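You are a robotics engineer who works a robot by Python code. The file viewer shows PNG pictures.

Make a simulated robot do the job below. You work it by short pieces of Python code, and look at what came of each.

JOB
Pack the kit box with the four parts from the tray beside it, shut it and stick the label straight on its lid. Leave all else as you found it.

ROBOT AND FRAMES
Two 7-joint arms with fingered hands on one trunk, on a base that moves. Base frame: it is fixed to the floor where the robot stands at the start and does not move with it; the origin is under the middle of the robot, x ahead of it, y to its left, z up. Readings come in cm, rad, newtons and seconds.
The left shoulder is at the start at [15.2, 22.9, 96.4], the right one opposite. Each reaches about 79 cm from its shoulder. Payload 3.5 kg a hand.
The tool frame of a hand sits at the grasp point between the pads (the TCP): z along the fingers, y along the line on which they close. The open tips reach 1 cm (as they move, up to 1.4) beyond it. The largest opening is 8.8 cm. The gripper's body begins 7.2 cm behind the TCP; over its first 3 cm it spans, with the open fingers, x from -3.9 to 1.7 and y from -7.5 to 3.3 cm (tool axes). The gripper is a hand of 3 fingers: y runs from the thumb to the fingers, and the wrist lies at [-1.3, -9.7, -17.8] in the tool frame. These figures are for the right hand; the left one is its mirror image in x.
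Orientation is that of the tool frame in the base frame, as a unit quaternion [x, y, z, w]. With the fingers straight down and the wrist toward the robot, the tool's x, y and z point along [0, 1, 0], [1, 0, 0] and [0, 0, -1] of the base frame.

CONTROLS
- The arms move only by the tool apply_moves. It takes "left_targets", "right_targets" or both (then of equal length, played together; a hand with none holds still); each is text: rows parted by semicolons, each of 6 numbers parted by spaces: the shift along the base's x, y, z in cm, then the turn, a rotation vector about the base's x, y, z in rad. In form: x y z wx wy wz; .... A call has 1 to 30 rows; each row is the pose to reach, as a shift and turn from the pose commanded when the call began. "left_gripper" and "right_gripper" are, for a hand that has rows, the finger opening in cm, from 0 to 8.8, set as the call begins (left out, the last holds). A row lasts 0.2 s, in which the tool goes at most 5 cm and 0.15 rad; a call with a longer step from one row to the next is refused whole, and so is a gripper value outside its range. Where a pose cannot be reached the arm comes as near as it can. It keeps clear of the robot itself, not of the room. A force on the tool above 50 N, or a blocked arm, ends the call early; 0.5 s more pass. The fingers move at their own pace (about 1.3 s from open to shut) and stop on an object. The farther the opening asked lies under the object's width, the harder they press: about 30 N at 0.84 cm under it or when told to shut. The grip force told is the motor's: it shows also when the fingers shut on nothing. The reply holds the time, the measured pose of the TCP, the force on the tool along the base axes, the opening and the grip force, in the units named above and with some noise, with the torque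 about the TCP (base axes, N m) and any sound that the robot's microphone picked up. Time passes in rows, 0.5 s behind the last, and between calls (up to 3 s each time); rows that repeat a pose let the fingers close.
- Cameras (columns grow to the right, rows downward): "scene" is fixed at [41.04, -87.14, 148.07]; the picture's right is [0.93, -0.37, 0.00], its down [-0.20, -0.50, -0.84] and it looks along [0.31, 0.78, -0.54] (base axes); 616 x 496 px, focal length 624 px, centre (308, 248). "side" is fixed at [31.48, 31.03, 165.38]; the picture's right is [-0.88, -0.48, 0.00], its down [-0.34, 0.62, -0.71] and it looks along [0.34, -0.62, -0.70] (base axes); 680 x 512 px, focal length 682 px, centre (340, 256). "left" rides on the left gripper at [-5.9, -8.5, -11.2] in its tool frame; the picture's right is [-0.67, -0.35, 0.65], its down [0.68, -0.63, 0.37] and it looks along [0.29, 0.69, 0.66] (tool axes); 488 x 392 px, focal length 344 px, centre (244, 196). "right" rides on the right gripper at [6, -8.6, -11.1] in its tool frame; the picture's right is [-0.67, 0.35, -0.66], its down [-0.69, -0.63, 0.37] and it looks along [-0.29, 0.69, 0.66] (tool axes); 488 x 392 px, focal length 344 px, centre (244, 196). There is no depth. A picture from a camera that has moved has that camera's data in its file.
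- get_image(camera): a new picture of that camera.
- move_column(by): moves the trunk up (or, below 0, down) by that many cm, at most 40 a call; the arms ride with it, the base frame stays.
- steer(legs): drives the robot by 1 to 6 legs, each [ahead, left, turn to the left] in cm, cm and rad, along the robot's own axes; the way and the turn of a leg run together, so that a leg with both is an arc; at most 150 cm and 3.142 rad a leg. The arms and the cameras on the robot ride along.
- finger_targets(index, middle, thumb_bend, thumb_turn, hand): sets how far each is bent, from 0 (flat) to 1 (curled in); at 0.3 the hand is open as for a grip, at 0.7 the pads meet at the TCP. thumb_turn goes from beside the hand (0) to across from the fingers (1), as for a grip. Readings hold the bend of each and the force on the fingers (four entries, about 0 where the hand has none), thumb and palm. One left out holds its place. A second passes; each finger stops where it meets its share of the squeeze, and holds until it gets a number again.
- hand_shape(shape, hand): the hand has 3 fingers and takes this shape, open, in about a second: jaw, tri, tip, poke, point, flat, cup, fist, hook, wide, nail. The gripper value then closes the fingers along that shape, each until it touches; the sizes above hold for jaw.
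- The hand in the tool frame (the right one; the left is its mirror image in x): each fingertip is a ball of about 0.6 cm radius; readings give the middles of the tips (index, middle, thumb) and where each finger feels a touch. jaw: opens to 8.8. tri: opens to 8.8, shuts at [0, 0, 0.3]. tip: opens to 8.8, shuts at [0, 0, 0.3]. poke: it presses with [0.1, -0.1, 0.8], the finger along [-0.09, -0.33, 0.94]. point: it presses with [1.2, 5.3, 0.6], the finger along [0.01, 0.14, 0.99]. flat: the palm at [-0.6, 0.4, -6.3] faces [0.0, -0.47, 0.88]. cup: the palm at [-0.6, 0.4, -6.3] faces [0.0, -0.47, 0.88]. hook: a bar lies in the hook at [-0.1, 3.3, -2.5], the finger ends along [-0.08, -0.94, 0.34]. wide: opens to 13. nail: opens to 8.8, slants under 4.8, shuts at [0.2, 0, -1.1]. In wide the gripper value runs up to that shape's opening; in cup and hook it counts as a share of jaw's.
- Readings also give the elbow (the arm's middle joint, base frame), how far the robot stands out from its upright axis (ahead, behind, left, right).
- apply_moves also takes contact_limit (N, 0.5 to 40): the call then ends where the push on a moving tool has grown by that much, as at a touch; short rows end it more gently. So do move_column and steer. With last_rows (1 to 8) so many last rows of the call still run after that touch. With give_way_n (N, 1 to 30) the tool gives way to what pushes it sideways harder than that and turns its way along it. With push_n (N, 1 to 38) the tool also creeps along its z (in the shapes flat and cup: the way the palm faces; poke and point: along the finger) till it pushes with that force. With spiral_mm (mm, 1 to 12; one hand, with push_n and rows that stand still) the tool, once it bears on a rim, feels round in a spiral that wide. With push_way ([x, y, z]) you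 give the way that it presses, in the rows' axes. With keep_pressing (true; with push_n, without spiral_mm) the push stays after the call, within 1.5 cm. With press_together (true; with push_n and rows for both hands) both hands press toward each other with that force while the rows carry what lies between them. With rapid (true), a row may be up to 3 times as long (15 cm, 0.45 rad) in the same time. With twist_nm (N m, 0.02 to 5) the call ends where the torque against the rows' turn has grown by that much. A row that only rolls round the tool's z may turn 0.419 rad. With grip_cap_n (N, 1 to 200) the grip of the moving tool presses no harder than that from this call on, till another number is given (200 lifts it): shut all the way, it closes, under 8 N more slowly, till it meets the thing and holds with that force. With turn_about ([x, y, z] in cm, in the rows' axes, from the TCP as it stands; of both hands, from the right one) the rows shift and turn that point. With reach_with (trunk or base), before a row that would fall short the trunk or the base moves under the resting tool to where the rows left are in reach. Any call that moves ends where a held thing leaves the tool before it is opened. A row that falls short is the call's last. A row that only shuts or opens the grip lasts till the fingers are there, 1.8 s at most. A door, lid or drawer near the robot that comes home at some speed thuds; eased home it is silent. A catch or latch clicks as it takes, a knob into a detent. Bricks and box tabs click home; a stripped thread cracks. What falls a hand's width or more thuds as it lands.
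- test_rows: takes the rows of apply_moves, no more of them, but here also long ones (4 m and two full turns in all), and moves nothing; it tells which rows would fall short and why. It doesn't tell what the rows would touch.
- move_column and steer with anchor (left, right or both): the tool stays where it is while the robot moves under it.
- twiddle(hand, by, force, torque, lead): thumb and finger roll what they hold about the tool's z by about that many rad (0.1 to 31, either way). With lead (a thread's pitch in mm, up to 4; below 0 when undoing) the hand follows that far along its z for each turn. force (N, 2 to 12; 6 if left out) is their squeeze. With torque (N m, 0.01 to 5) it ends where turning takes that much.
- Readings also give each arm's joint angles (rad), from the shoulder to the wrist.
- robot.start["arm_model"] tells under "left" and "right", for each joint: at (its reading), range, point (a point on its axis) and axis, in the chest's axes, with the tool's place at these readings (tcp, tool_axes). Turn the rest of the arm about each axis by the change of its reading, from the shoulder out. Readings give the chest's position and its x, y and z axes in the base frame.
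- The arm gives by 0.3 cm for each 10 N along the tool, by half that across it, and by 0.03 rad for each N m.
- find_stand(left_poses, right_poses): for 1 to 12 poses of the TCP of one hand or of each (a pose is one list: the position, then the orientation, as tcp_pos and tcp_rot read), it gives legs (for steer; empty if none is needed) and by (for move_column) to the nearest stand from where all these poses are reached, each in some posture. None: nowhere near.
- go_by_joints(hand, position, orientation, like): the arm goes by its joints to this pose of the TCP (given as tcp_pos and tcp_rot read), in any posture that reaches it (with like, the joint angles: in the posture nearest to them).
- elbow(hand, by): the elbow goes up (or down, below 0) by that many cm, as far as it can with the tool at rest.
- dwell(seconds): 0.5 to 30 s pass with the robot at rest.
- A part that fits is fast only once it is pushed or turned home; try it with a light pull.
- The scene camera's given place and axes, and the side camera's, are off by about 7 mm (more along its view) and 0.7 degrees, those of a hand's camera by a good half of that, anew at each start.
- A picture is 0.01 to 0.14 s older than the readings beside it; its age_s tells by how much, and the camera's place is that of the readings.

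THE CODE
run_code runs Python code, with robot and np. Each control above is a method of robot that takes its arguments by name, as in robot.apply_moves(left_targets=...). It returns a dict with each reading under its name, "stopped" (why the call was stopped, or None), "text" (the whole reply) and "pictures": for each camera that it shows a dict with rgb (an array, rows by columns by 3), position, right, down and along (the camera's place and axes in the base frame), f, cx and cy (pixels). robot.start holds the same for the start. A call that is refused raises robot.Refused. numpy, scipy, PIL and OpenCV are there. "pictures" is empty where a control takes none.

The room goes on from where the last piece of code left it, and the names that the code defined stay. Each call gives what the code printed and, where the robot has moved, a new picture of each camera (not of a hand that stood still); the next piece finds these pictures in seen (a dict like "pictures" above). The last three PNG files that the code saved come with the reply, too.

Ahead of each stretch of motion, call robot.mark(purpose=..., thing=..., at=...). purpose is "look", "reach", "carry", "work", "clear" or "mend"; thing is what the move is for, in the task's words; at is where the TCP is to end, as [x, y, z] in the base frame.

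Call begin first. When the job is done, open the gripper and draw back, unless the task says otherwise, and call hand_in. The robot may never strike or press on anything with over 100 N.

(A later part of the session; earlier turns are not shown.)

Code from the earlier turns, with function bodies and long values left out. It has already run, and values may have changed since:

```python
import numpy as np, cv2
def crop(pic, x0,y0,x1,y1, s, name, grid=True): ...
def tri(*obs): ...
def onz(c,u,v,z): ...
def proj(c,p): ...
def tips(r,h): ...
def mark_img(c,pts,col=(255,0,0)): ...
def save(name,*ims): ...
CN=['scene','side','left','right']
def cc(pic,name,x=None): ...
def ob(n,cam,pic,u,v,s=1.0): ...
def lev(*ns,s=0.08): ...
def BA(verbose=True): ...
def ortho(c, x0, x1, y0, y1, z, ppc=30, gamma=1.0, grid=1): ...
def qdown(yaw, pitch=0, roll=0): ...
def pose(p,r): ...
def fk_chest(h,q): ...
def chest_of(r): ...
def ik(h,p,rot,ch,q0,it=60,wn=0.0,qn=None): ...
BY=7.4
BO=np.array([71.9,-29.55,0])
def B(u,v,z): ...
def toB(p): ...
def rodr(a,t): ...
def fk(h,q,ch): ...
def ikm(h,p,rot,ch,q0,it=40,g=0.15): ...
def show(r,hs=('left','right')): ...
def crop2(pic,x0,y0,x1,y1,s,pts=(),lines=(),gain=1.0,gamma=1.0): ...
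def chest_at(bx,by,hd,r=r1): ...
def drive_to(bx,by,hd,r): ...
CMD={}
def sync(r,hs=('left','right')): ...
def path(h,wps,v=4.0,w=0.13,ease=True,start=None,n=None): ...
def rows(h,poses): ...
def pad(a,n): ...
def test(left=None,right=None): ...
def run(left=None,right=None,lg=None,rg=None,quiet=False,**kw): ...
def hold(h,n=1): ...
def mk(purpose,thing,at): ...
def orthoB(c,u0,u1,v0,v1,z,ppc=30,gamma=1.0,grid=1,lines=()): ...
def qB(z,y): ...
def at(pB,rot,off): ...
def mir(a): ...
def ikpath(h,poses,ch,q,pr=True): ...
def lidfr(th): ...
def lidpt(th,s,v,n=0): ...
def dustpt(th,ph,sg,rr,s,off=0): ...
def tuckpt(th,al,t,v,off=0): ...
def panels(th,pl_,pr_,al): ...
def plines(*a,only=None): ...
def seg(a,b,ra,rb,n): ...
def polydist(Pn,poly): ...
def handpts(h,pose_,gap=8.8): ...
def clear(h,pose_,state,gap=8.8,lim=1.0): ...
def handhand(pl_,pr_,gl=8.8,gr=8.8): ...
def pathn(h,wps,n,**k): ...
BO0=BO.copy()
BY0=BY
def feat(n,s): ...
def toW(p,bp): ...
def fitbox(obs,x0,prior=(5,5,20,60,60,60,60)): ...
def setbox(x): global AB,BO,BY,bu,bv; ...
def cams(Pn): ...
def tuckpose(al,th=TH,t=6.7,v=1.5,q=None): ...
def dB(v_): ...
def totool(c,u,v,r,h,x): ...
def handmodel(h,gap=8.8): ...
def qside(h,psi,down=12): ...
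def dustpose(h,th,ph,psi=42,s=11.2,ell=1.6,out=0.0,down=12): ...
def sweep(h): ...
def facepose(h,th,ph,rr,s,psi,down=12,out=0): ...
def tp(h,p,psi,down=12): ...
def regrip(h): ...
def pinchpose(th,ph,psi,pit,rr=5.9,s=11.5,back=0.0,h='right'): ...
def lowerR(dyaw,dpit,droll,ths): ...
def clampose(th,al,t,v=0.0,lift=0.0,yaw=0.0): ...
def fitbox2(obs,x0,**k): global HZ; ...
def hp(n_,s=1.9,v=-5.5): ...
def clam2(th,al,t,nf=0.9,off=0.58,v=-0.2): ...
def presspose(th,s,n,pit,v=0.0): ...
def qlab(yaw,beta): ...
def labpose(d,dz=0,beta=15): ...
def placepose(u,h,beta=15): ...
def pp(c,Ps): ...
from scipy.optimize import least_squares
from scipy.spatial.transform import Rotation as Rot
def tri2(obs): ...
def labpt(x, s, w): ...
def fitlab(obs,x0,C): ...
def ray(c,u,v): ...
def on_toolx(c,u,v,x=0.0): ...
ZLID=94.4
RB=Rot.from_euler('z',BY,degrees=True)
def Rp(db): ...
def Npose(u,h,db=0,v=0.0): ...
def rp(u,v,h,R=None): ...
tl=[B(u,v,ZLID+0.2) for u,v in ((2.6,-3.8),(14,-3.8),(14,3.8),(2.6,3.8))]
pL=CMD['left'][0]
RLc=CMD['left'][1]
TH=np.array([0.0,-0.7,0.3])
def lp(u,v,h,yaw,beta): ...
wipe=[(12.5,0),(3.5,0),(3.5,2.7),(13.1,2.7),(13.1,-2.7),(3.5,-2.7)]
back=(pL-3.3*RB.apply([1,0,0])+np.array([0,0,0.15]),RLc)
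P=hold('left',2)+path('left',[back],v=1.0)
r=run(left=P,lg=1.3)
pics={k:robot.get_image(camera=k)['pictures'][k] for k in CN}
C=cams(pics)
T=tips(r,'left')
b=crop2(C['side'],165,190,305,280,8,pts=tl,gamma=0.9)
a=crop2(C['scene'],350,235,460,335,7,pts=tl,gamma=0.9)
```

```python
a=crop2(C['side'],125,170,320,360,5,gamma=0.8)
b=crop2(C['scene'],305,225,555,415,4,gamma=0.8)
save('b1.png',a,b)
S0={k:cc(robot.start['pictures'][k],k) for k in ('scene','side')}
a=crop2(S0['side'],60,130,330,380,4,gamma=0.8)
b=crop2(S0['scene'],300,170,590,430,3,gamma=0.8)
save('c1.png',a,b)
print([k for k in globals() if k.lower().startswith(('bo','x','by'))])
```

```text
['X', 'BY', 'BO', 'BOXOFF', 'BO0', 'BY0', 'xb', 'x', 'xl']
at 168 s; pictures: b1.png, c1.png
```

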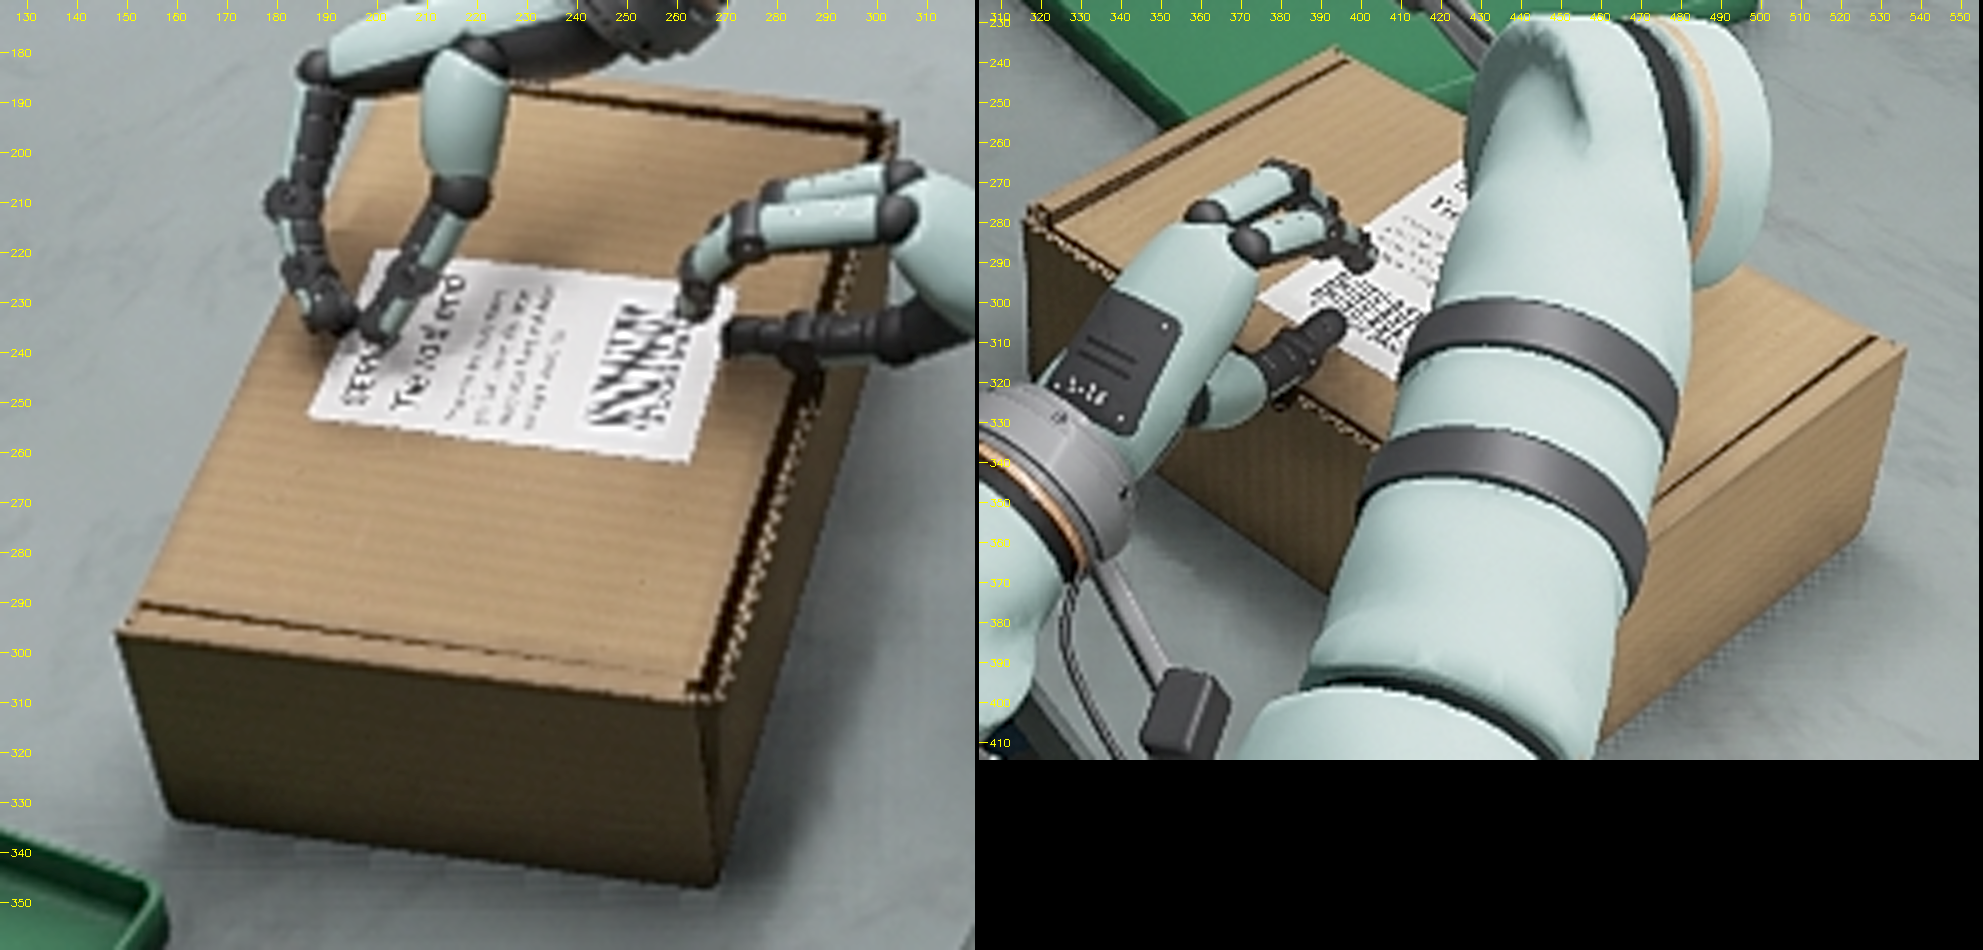

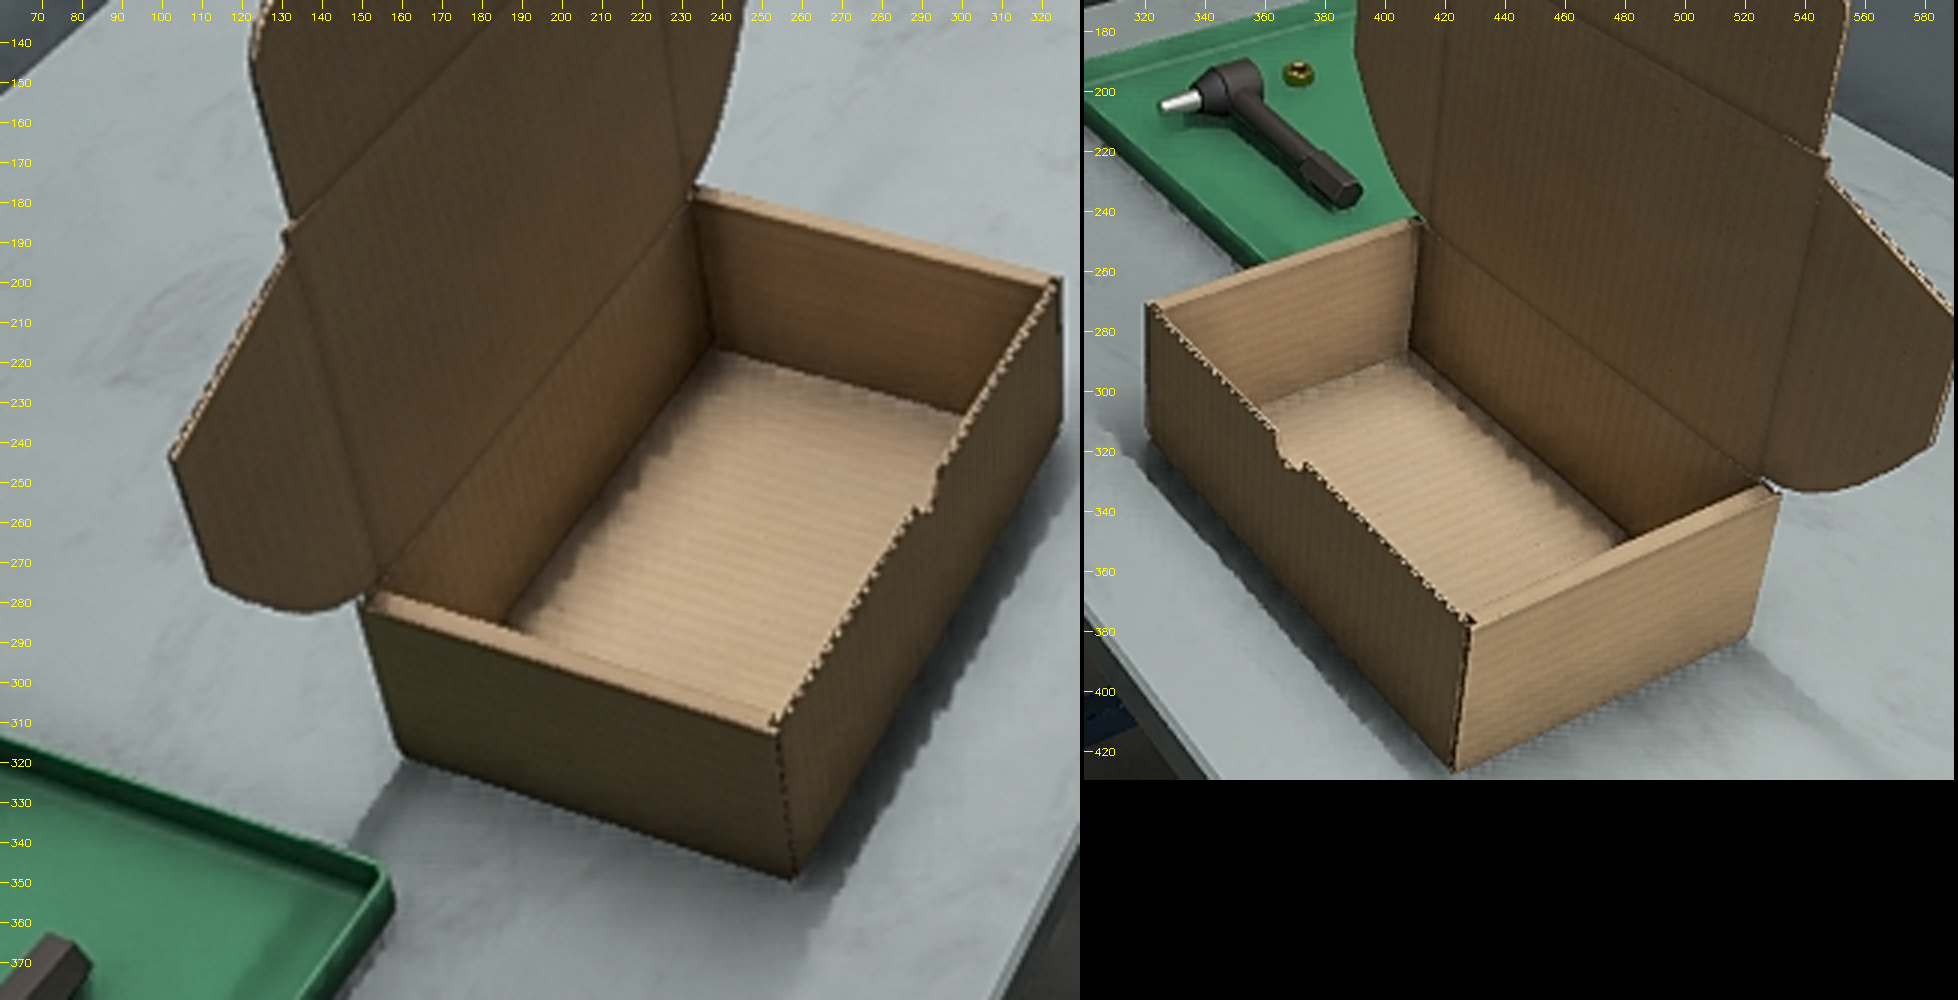

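```python
CN3=dict(FLt=(0,12.8,94.67),FRt=(0,-12.8,94.67),BLt=(16.4,12.8,94.67),BRt=(16.4,-12.8,94.67),FLb=(0,12.8,86.5),FRb=(0,-12.8,86.5),BLb=(16.4,12.8,86.5),BRb=(16.4,-12.8,86.5))
def fitb(obs,Cs,x0):
    def P(x,n):
        u,v,z=CN3[n]; c,s=np.cos(np.radians(x[2])),np.sin(np.radians(x[2])); return np.array([x[0]+c*u-s*v,x[1]+s*u+c*v,z])
    f=lambda x:np.concatenate([np.array(proj(Cs[c],P(x,n)))[:2]-[u,v] for c,n,u,v in obs])
    s=least_squares(f,x0); x=s.x
    cen=x[:2]+8.2*np.array([np.cos(np.radians(x[2])),np.sin(np.radians(x[2]))])
    return x,cen,s.fun
xs,cs,e=fitb([('side','BLb',160,318.5),('side','FLb',258.5,350),('side','FLt',254,313),('side','FRt',324.5,199),('scene','FRb',423.5,427),('scene','BRb',521,382),('scene','FLt',320.5,271),('scene','FLb',321,315),('scene','BRt',532,333)],S0,[74,-31,8])
print('start',xs.round(2),cs.round(2),e.round(1))
xn,cn,e=fitb([('side','BLb',159,333.5),('side','FLb',268,347),('side','BLt',148,296),('side','FLt',264,309.5),('side','FRt',300,192),('scene','BLt',394,236.5),('scene','BRt',536.5,310),('scene','BRb',526,355),('scene','FLt',318,275.5)],C,[74,-30,20])
print('now',xn.round(2),cn.round(2),e.round(1),'moved',np.linalg.norm(cn-cs).round(2),xn[2]-xs[2])
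print(BO,BY,BO0,BY0)
```

```text
start [ 71.93 -29.55   7.5 ] [ 80.06 -28.48] [ 0.4 -0.2  0.3 -0.3  0.  -0.5 -0.1  1.1 -0.  -0.2 -0.4 -1.5  0.8  0.6  0.3 -0.  -0.4  1. ]
now [ 73.78 -29.93  20.06] [ 81.48 -27.12] [-0.   0.2 -0.2 -0.1  0.2  0.4 -0.4  0.2 -0.9  0.4  0.   0.7 -0.3  0.3 -0.4  0.8  0.5  1.1] moved 1.97 12.562590658923671
[ 74.99 -29.51   0.  ] 20.618299708621358 [ 71.9  -29.55   0.  ] 7.4
at 168 s; pictures: none, as the robot has not moved
```

```python
setbox([xn[0],xn[1],xn[2],0,0,0,0]); print(BO,BY)
RB=Rot.from_euler('z',BY,degrees=True)
for n,(u,v) in dict(BR=(199.3,219.3),BL=(186,252.7),FL=(262.3,262),FR=(272,227.5)).items():
    print(n,toB(onz(C['side'],u,v,94.65)).round(2))
sync(r,('right',))
print('right tip',toB(tips(r,'right')[1]))
TH=np.array([0.0,-1.3,0.28])
yaw,beta=BY-8,42
seq=[lp(1.8,3,2.2,BY-3,29),lp(3.3,7.2,1.8,yaw,beta),lp(3.5,8.3,0.8,yaw,beta)]
P=path('left',seq,v=2.2,w=0.09)
print(len(P),[round(handhand(s,CMD['right'],1.3,0.4),1) for s in P])
print([toB(p+R.apply(TH)).round(1) for p,R in P])
test(left=P+[lp(3.5,8.3,-0.3,yaw,beta)])
```

```text
[ 73.78 -29.93   0.  ] 20.05941494646852
BR [14.14 -3.95 94.65]
BL [13.89  3.58 94.65]
FL [ 2.28  3.79 94.65]
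FR [ 2.51 -3.8  94.65]
right tip [13.53  0.04 95.45]
8 [np.float64(5.1), np.float64(4.7), np.float64(4.7), np.float64(5.1), np.float64(5.9), np.float64(6.8), np.float64(7.8), np.float64(8.4)]
[array([ 1.6,  0.3, 96.2]), array([ 1.6,  1.6, 97. ]), array([ 1.8,  2.9, 97.3]), array([ 2.2,  4.2, 97.3]), array([ 2.7,  5.6, 97.2]), array([ 3.2,  7. , 96.9]), array([ 3.5,  7.9, 96.3]), array([ 3.5,  8.3, 95.9])]
test: every row is in reach
left fingertips at the last pose, as now bent (base frame): [[76.0, -21.1, 96.6], [75.6, -19.6, 96.7], [74.2, -20.9, 94.8]]
at 168 s; pictures: scene, side
```

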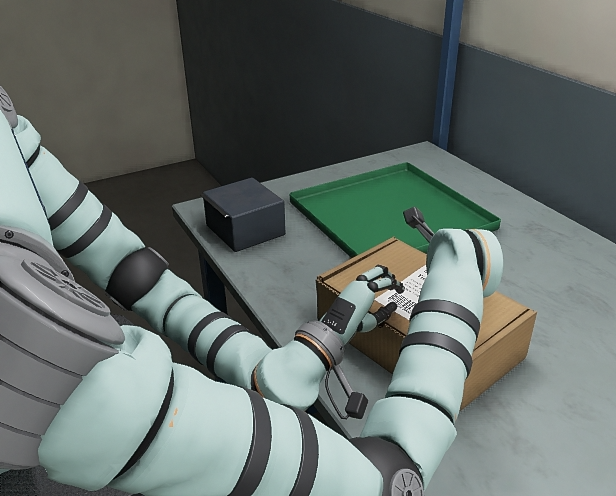

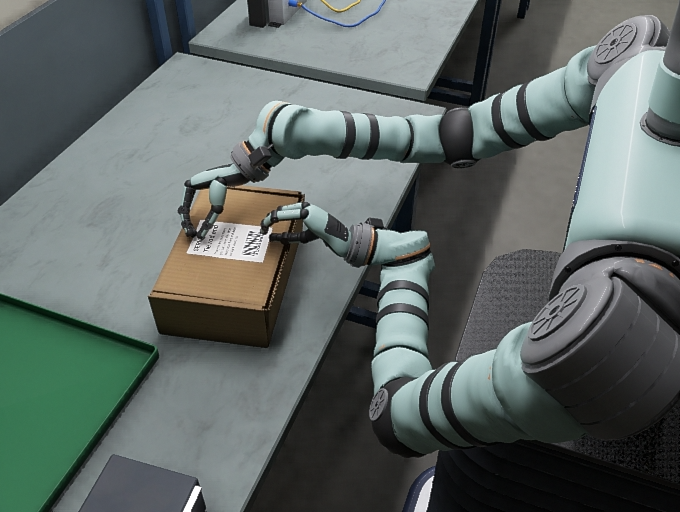

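```python
mk('work','kit box',lp(3.5,8.3,0,yaw,beta)[0])
r=run(left=P)
P2=path('left',[lp(3.5,8.3,-0.6,yaw,beta)],v=0.25,ease=False)
r=run(left=P2,contact_limit=4)
print(toB(tips(r,'left')[2]))
if r['stopped']:
    r=run(left=hold('left',4),push_n=9,push_way=[0,0,-1],keep_pressing=True)
    sync(r,('left',))
show(r)
```

```text
t 169.5 stopped: None
left [ 74.99 -20.69  97.15] B [ 4.31  8.26 97.15] rot [0.573, 0.71, 0.318, 0.258] F [0.1, -0.1, -0.4] gap 1.31 grip 0.0 
   q [ 0.59  0.41 -1.06  1.97 -0.26 -1.74  1.88] el [43.93, 2.35, 98.1] ff [0.0, 0.1, 0.0, 0.1, 0.0, 0.1]
  > right_touch: [-, [-1.25, 0.66, 1.05], -]
  > left joints allow a turn about the tool's z of: [2.443, -0.873]
t 171.2 stopped: None
left [ 74.69 -20.7   95.75] B [ 4.02  8.36 95.75] rot [0.572, 0.71, 0.319, 0.26] F [-1.0, -0.8, 4.1] gap 1.24 grip 0.0 
   q [ 0.58  0.41 -1.07  1.94 -0.29 -1.72  1.9 ] el [43.28, 2.45, 97.65] ff [0.0, 0.1, 0.0, 0.0, 3.5, 0.0]
  > left_touch: [-, -, [-0.28, -1.31, 0.97]]
  > right_touch: [-, [-1.28, 0.71, 0.98], -]
  > left joints allow a turn about the tool's z of: [2.618, -0.873]
[ 3.51  8.49 94.9 ]
t 171.2 stopped: None
left [ 74.69 -20.7   95.75] B [ 4.02  8.36 95.75] rot [0.572, 0.71, 0.319, 0.26] F [-1.0, -0.8, 4.1] gap 1.24 grip 0.0 
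   q [ 0.58  0.41 -1.07  1.94 -0.29 -1.72  1.9 ] el [43.28, 2.45, 97.65] ff [0.0, 0.1, 0.0, 0.0, 3.5, 0.0]
right [ 85.75 -25.07  96.12] B [12.91  0.46 96.12] rot [0.602, 0.705, 0.245, -0.284] F [-1.1, -1.3, 7.7] gap 0.45 grip 0.0 
   q [ 0.79  0.36 -0.51  1.43  1.07 -1.05  1.17] el [57.31, -58.3, 102.23] ff [0.0, 7.5, 0.1, 0.0, 0.0, 0.0]
  > left_touch: [-, -, [-0.28, -1.31, 0.97]]
  > right_touch: [-, [-1.28, 0.71, 0.98], -]
  > left joints allow a turn about the tool's z of: [2.618, -0.873]
at 171 s; pictures: scene, left, side
```

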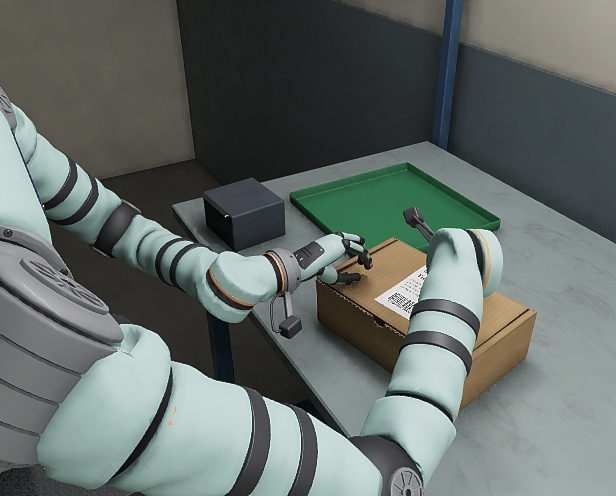

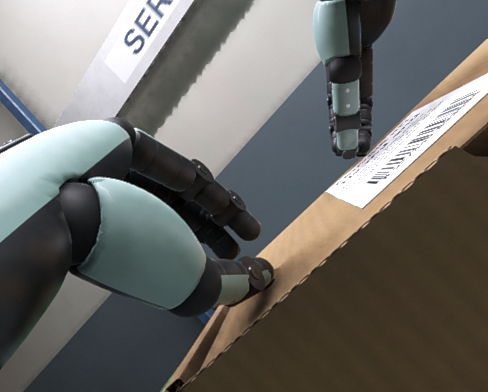

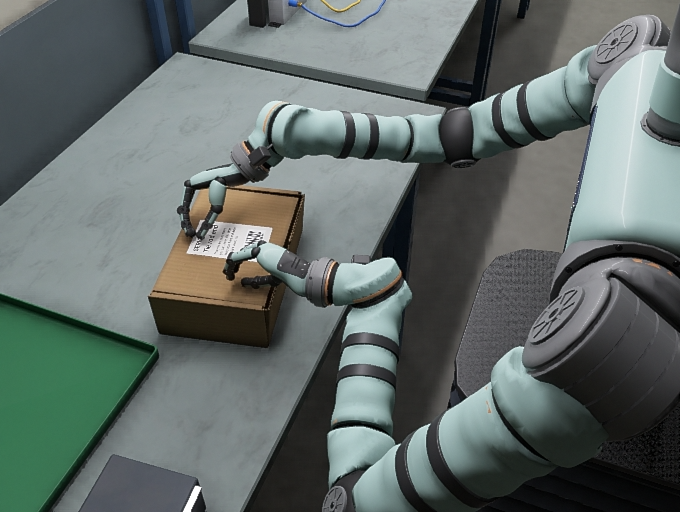

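```python
sync(r,('left','right'))
r=run(left=hold('left',3),push_n=10,push_way=[0,0,-1],keep_pressing=True)
sync(r,('left','right'))
t0=toB(tips(r,'right')[1]); print(t0)
p0,R0=CMD['right']
def rw(u,v): return (p0+RB.apply([u-t0[0],v-t0[1],-0.018*(t0[0]-u)]),R0)
P=path('right',[rw(3.4,0)],v=0.9)
print(len(P),min(handhand(CMD['left'],b,1.3,0.4) for b in P))
mk('work','label',P[-1][0])
r=run(right=P,push_n=5,push_way=[0,0,-1],keep_pressing=True)
show(r); print(toB(tips(r,'right')[1]))
```

```text
left resync; off by 0.16 cm 0.002 rad
t 172.3 stopped: None
left [ 74.54 -20.73  95.69] B [ 3.87  8.38 95.69] rot [0.571, 0.71, 0.319, 0.26] F [-2.8, 0.8, 9.5] gap 1.14 grip 0.0 
   q [ 0.58  0.41 -1.07  1.94 -0.3  -1.71  1.91] el [43.05, 2.68, 97.67] ff [0.1, 0.0, 0.0, 0.0, 9.6, 0.0]
  > left_mean force: [-1.54, -0.36, 6.65]
  > left_touch: [-, -, [-0.2, -1.19, 1.03]]
  > right_mean force: [-0.68, -0.26, 7.68]
  > right_touch: [-, [-1.31, 0.7, 0.98], -]
  > left joints allow a turn about the tool's z of: [2.618, -0.873]
[13.72 -0.08 95.29]
14 5.767651453169947
right resync; off by 0.24 cm 0.002 rad
t 175.6 stopped: None
right [ 76.06 -28.33  95.83] B [ 2.69  0.72 95.83] rot [0.602, 0.705, 0.246, -0.282] F [2.0, 0.6, 6.1] gap 0.38 grip 0.0 
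   q [ 0.52  0.47 -0.51  1.9   0.97 -1.21  1.4 ] el [50.89, -63.83, 98.2] ff [0.1, 5.9, 0.0, 0.1, 0.0, 0.0]
  > left_touch: [-, -, [-0.29, -1.59, 1.0]]
  > right_touch: [-, [-1.34, 0.52, 1.04], -]
  > right joints allow a turn about the tool's z of: [1.222, -0.524]
t 175.6 stopped: None
left [ 74.88 -20.65  96.05] B [ 4.22  8.34 96.05] rot [0.57, 0.71, 0.32, 0.26] F [3.0, 0.4, 11.4] gap 1.49 grip 0.0 
   q [ 0.58  0.41 -1.07  1.95 -0.3  -1.72  1.9 ] el [43.35, 2.39, 97.52] ff [0.1, 0.0, 0.0, 0.1, 10.7, 0.0]
right [ 76.06 -28.33  95.83] B [ 2.69  0.72 95.83] rot [0.602, 0.705, 0.246, -0.282] F [2.0, 0.6, 6.1] gap 0.38 grip 0.0 
   q [ 0.52  0.47 -0.51  1.9   0.97 -1.21  1.4 ] el [50.89, -63.83, 98.2] ff [0.1, 5.9, 0.0, 0.1, 0.0, 0.0]
  > left_touch: [-, -, [-0.29, -1.59, 1.0]]
  > right_touch: [-, [-1.34, 0.52, 1.04], -]
  > right joints allow a turn about the tool's z of: [1.222, -0.524]
[ 3.38  0.14 94.99]
at 176 s; pictures: scene, right, side
```

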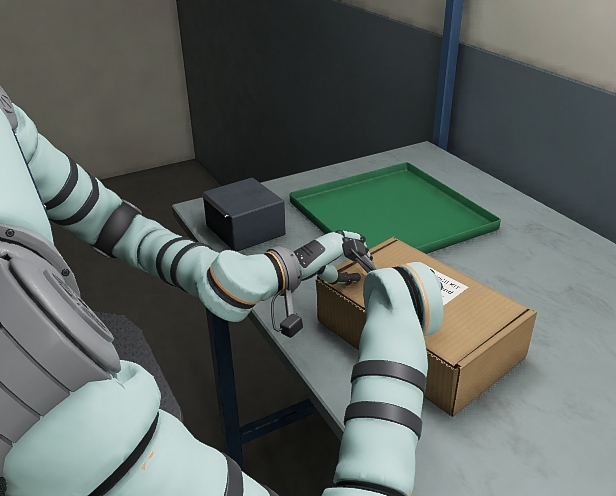

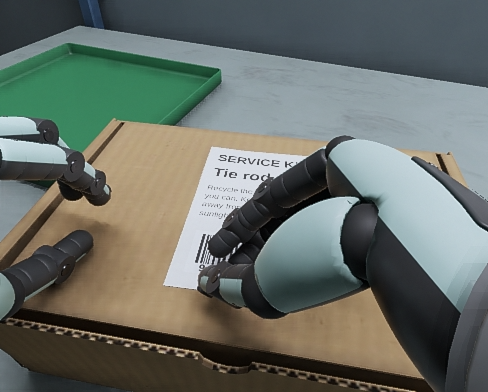

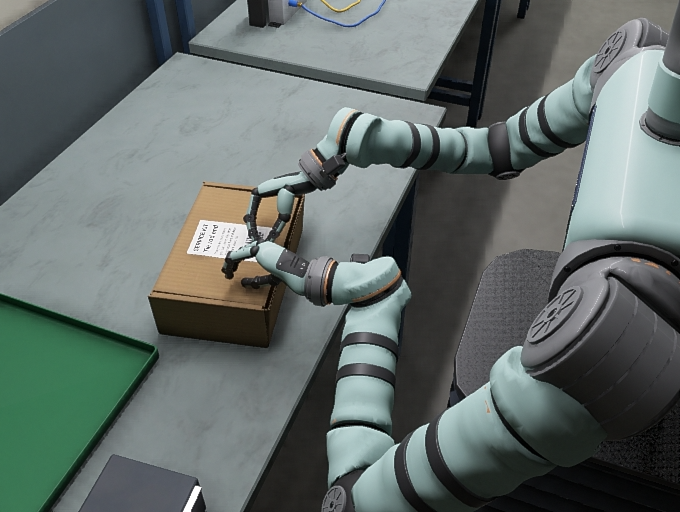

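```python
sync(r,('left','right'))
t0=toB(tips(r,'right')[1]); p0,R0=CMD['right']
def rw(u,v): return (p0+RB.apply([u-t0[0],v-t0[1],0.028*(u-t0[0])]),R0)
pts=[(3.35,1.0),(3.35,2.0),(3.6,2.7),(4.7,2.7),(6.1,2.7),(7.6,2.7),(9.1,2.7),(10.6,2.7),(12,2.7),(12.9,2.6),(13.1,1.7),(13.1,0.5),(13.1,-0.7),(13.1,-1.9),(12.9,-2.75),(12,-2.8),(10.6,-2.8),(9.1,-2.8),(7.6,-2.8),(6.1,-2.8),(4.7,-2.8),(3.7,-2.75),(3.4,-2.3)]
P=[rw(*p) for p in pts]
print(len(P),min(handhand(CMD['left'],b,1.4,0.4) for b in P))
tt=robot.test_rows(right_targets=rows('right',P)); print(tt['text'])
if 'every row is in reach' in tt['text']:
    mk('work','label',P[-1][0])
    r=run(right=P,push_n=5,push_way=[0,0,-1])
    show(r); print(toB(tips(r,'right')[1]))
```

```text
23 3.0701732688000405
every row is in reach
right fingertips at the last pose, as now bent (base frame): [[77.7, -29.9, 95.7], [77.8, -30.9, 94.8], [76.0, -30.6, 95.4]]
right resync; off by 0.21 cm 0.003 rad
t 180.7 stopped: None
right [ 76.8  -30.79  95.79] B [ 2.54 -1.84 95.79] rot [0.602, 0.705, 0.245, -0.283] F [0.2, -0.3, 2.5] gap 0.42 grip 0.1 
   q [ 0.51  0.53 -0.48  1.9   1.03 -1.17  1.35] el [50.99, -65.68, 98.87] ff [0.1, 2.3, 0.1, 0.0, 0.1, 0.0]
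  > left_touch: [-, -, [-0.32, -1.53, 1.09]]
  > right_touch: [-, [-1.23, 0.49, 0.93], -]
  > right joints allow a turn about the tool's z of: [1.222, -0.524]
t 180.7 stopped: None
left [ 74.75 -20.71  95.99] B [ 4.07  8.33 95.99] rot [0.572, 0.709, 0.319, 0.261] F [-1.0, -0.2, 9.7] gap 1.09 grip 0.1 
   q [ 0.58  0.41 -1.07  1.95 -0.3  -1.72  1.9 ] el [43.24, 2.43, 97.73] ff [0.0, 0.0, 0.0, 0.0, 10.6, 0.1]
right [ 76.8  -30.79  95.79] B [ 2.54 -1.84 95.79] rot [0.602, 0.705, 0.245, -0.283] F [0.2, -0.3, 2.5] gap 0.42 grip 0.1 
   q [ 0.51  0.53 -0.48  1.9   1.03 -1.17  1.35] el [50.99, -65.68, 98.87] ff [0.1, 2.3, 0.1, 0.0, 0.1, 0.0]
  > left_touch: [-, -, [-0.32, -1.53, 1.09]]
  > right_touch: [-, [-1.23, 0.49, 0.93], -]
  > right joints allow a turn about the tool's z of: [1.222, -0.524]
[ 3.23 -2.42 94.95]
at 181 s; pictures: scene, right, left, side
```

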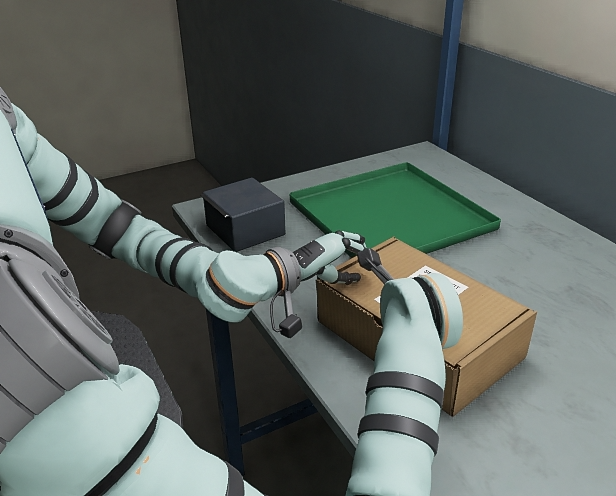

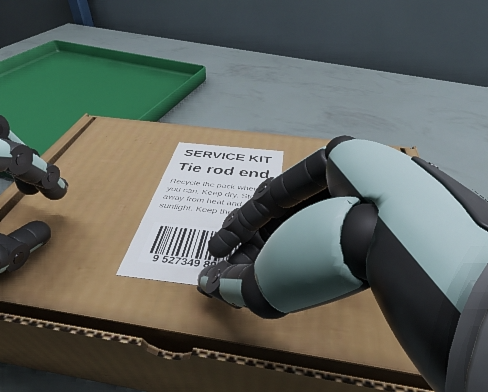

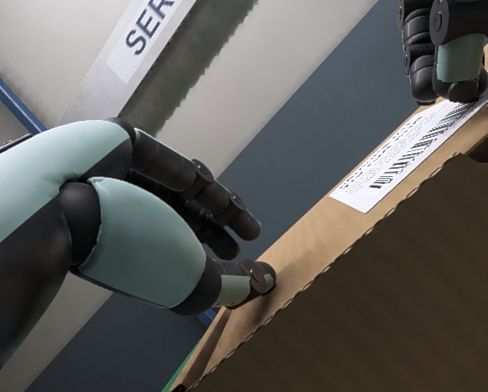

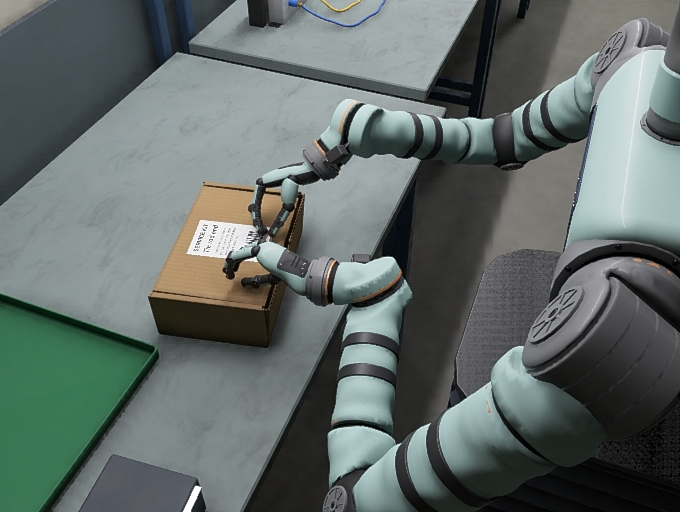

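```python
pics={k:robot.get_image(camera=k)['pictures'][k] for k in CN}
C=cams(pics)
a=crop2(C['left'],310,70,488,230,6,gamma=0.8); b=crop2(C['right'],100,125,300,300,5,gamma=0.9)
save('b1.png',a,b)
sync(r,('left','right'))
pl,Rl=CMD['left']; pr,Rr=CMD['right']
l1=(pl+RB.apply([-0.3,1.0,5.0]),Rl); r1=(pr+RB.apply([0,-1.5,5.0]),Rr)
l2=(B(0.0,24,107),qlab(BY-8,42)); r2=(B(1.0,-26,109),Rr)
tt=robot.test_rows(left_targets=rows('left',[l1,l2]),right_targets=rows('right',[r1,r2])); print(tt['text'])
o=ikpath('left',[('1',)+l1,('2',)+l2],chest_of(r),np.array(r['left_joint angles']))
o=ikpath('right',[('1',)+r1,('2',)+r2],chest_of(r),np.array(r['right_joint angles']))
```

```text
left hand would fall short: row 2 (row 2: joint 4 at its end (1 is at the shoulder); short by 3.2 cm and 0.0 rad; the last pose is in reach with the trunk moved by 5.0 cm; with reach_with the robot looks for a place from which the rows are in reach)
left fingertips at the last pose, as now bent (base frame): [[66.8, -7.6, 107.3], [66.4, -6.2, 107.4], [65.0, -7.5, 105.6]]
right fingertips at the last pose, as now bent (base frame): [[84.5, -53.2, 109.0], [84.7, -54.2, 108.0], [82.9, -53.8, 108.6]]
   left 1 [ 0.6   0.42 -0.99  2.08 -0.19 -1.78  1.78] err 0.0 (0.0) mg 0.43 (0.43) el [-17.13  41.07  98.06] wr [-15.63  13.38 105.45]
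   left 2 [ 0.32  0.84 -0.68  2.51  0.02 -1.76  1.67] err 5.6 (5.6) mg 0.00 (0.00) el [-22.27  54.82 101.42] wr [-19.35  28.03 111.7 ]
   right 1 [ 0.59  0.6  -0.43  1.95  1.17 -1.28  1.43] err 0.0 (0.0) mg 0.56 (0.56) el [-32.42 -27.62 101.19] wr [ -9.6  -14.5  112.65]
   right 2 [ 0.57  1.02 -0.08  1.65  1.91 -1.34  0.92] err 0.0 (0.0) mg 0.86 (0.57) el [-37.66 -36.6  109.86] wr [-11.14 -37.16 120.86]
at 181 s; pictures: scene, side
```

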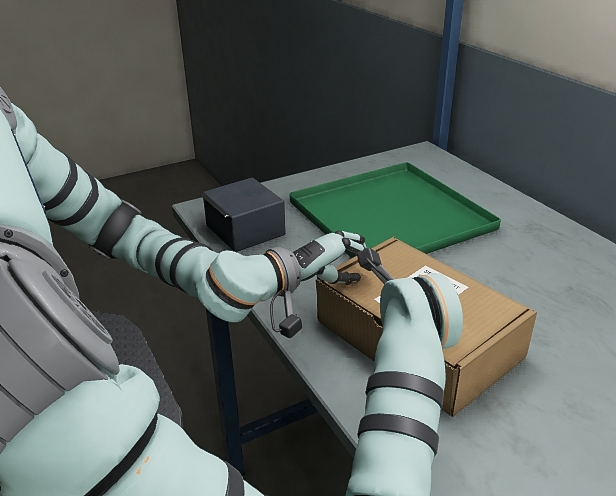

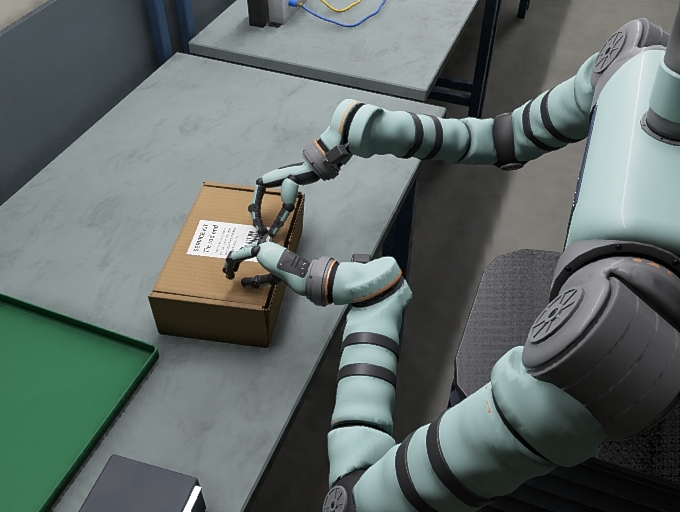

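```python
save('b2.png',a,b)
for l2 in [(B(4,25,105),qlab(BY-8,22)),(B(5,22,107),qlab(BY-8,22)),(B(3,26,103),qlab(BY-8,24))]:
    tt=robot.test_rows(left_targets=rows('left',[l1,l2]),right_targets=rows('right',[r1,r2])); print(tt['text'].split('\n')[0])
    o=ikpath('left',[('1',)+l1,('2',)+l2],chest_of(r),np.array(r['left_joint angles']))
```

```text
every row is in reach
   left 1 [ 0.6   0.42 -0.99  2.08 -0.19 -1.78  1.78] err 0.0 (0.0) mg 0.43 (0.43) el [-17.13  41.07  98.06] wr [-15.63  13.38 105.45]
   left 2 [ 0.38  0.98 -0.95  2.33 -0.6  -1.57  2.1 ] err 0.0 (0.0) mg 0.19 (0.19) el [-21.25  57.18 104.61] wr [-15.76  29.09 102.67]
every row is in reach
   left 1 [ 0.6   0.42 -0.99  2.08 -0.19 -1.78  1.78] err 0.0 (0.0) mg 0.43 (0.43) el [-17.13  41.07  98.06] wr [-15.63  13.38 105.45]
   left 2 [ 0.47  0.89 -0.94  2.31 -0.51 -1.59  2.  ] err 0.0 (0.0) mg 0.20 (0.20) el [-19.02  54.44 103.59] wr [-14.76  26.09 104.67]
every row is in reach
   left 1 [ 0.6   0.42 -0.99  2.08 -0.19 -1.78  1.78] err 0.0 (0.0) mg 0.43 (0.43) el [-17.13  41.07  98.06] wr [-15.63  13.38 105.45]
   left 2 [ 0.33  1.01 -0.96  2.33 -0.62 -1.57  2.14] err 0.0 (0.0) mg 0.19 (0.19) el [-22.48  58.03 104.66] wr [-16.83  30.1  101.38]
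at 181 s; pictures: scene, side
```

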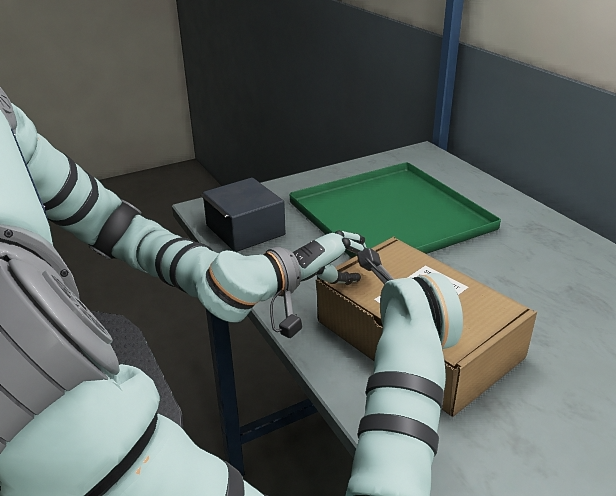

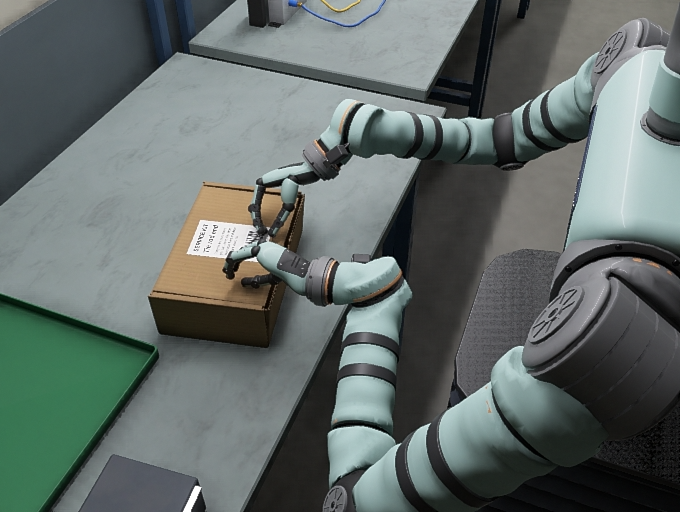

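```python
save('b3.png',a,b)
```

```text
at 181 s; pictures: none, as the robot has not moved
```

```python
ia=crop2(C['left'],310,70,488,230,5,gamma=0.8); ib=crop2(C['right'],100,125,300,300,5,gamma=0.9)
save('lab_zoom.png',ia,ib)
```

```text
at 181 s; pictures: lab_zoom.png
```

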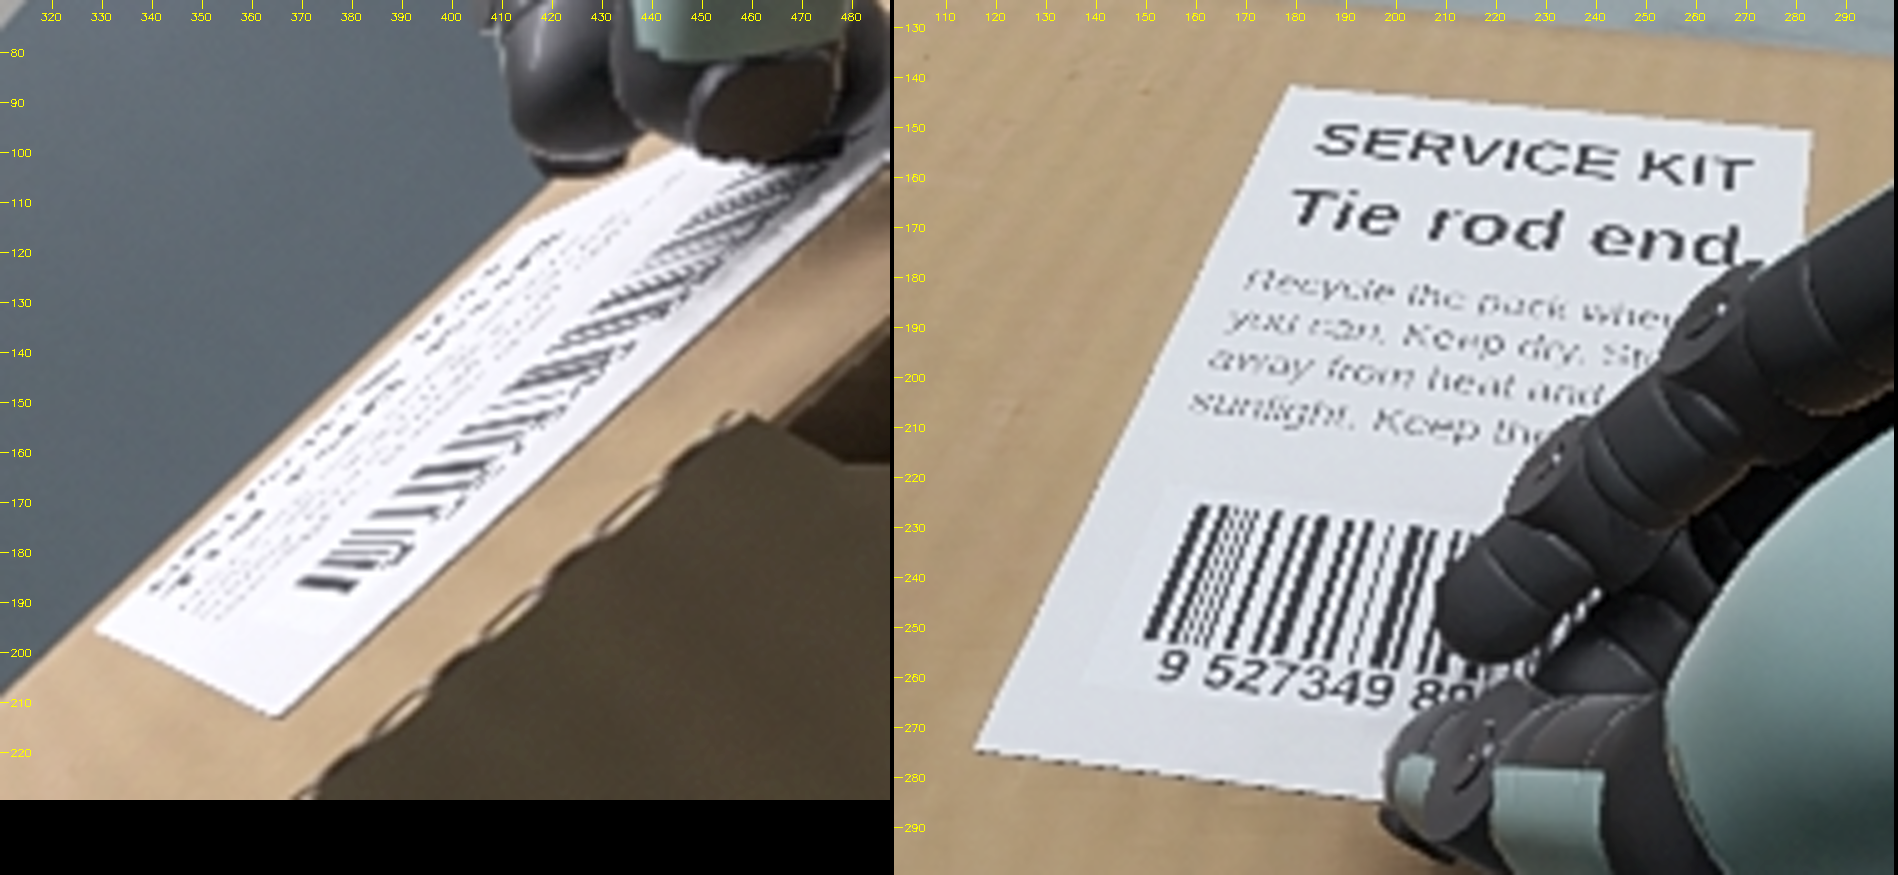

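```python
l1=(pl+RB.apply([0,2.0,6.0]),qlab(BY-8,37)); r1=(pr+RB.apply([0,-2.5,6.0]),Rr)
l2=(B(4.5,24,106.5),qlab(BY-8,22)); r2=(B(1.0,-26,109),Rr)
PL=path('left',[(pl+np.array([0,0,2.0]),Rl),l1],n=4); PR=path('right',[(pr+np.array([0,0,2.0]),Rr),r1],n=4)
tt=robot.test_rows(left_targets=rows('left',PL+[l2]),right_targets=rows('right',PR+[r2])); print(tt['text'].split('\n')[0])
assert 'every row is in reach' in tt['text']
mk('clear','kit box',l2[0])
r=run(left=PL,right=PR)
PL=path('left',[l2],n=9); PR=path('right',[r2],n=9)
r=run(left=PL,right=PR,lg=8.8,rg=8.8,grip_cap_n=200)
print([toB(t).round(1) for t in tips(r,'left')],[toB(t).round(1) for t in tips(r,'right')])
```

```text
every row is in reach
t 182.2 stopped: None
left [ 74.12 -18.82 101.67] B [  4.13  10.32 101.67] rot [0.563, 0.696, 0.346, 0.28] F [-0.6, 0.7, -0.2] gap 1.26 grip 0.1 
   q [ 0.59  0.47 -1.01  2.11 -0.27 -1.76  1.82] el [43.57, 3.93, 98.64] ff [0.0, 0.0, 0.0, 0.0, 0.0, 0.2]
right [ 77.65 -33.1  101.64] B [  2.55  -4.31 101.64] rot [0.602, 0.705, 0.244, -0.284] F [0.3, 0.0, 0.4] gap 0.41 grip 0.1 
   q [ 0.6   0.64 -0.41  1.98  1.21 -1.3   1.44] el [53.57, -67.94, 102.11] ff [0.1, 0.0, 0.0, 0.1, 0.0, 0.0]
  > left joints allow a turn about the tool's z of: [2.618, -0.873]
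  > right joints allow a turn about the tool's z of: [1.222, -2.618]
t 184.3 stopped: None
left [ 70.08  -5.88 106.06] B [  4.77  23.86 106.06] rot [0.522, 0.645, 0.434, 0.349] F [0.0, 0.4, -0.2] gap 8.6 grip 0.1 
   q [ 0.44  0.98 -0.96  2.35 -0.53 -1.61  2.07] el [36.09, 16.41, 105.0] ff [0.0, 0.0, 0.0, 0.0, 0.0, 0.0]
right [ 83.78 -53.79 108.9 ] B [  1.21 -25.84 108.9 ] rot [0.601, 0.705, 0.244, -0.285] F [0.5, 0.6, 1.1] gap 8.54 grip 0.0 
   q [ 0.56  1.01 -0.06  1.67  1.9  -1.36  0.94] el [51.38, -77.11, 109.89] ff [0.0, 0.0, 0.1, 0.0, 0.1, 0.0]
  > left joints allow a turn about the tool's z of: [5.411, -1.571]
  > right joints allow a turn about the tool's z of: [2.094, -1.571]
[array([  6.8,  23.1, 110.6]), array([  7.1,  24.4, 110.6]), array([  3. ,  24.1, 101.5])] [array([  6.1, -26.3, 109.1]), array([  6.1, -27.3, 108. ]), array([ -3.7, -24.8, 108.8])]
at 184 s; pictures: scene, right, left, side
```

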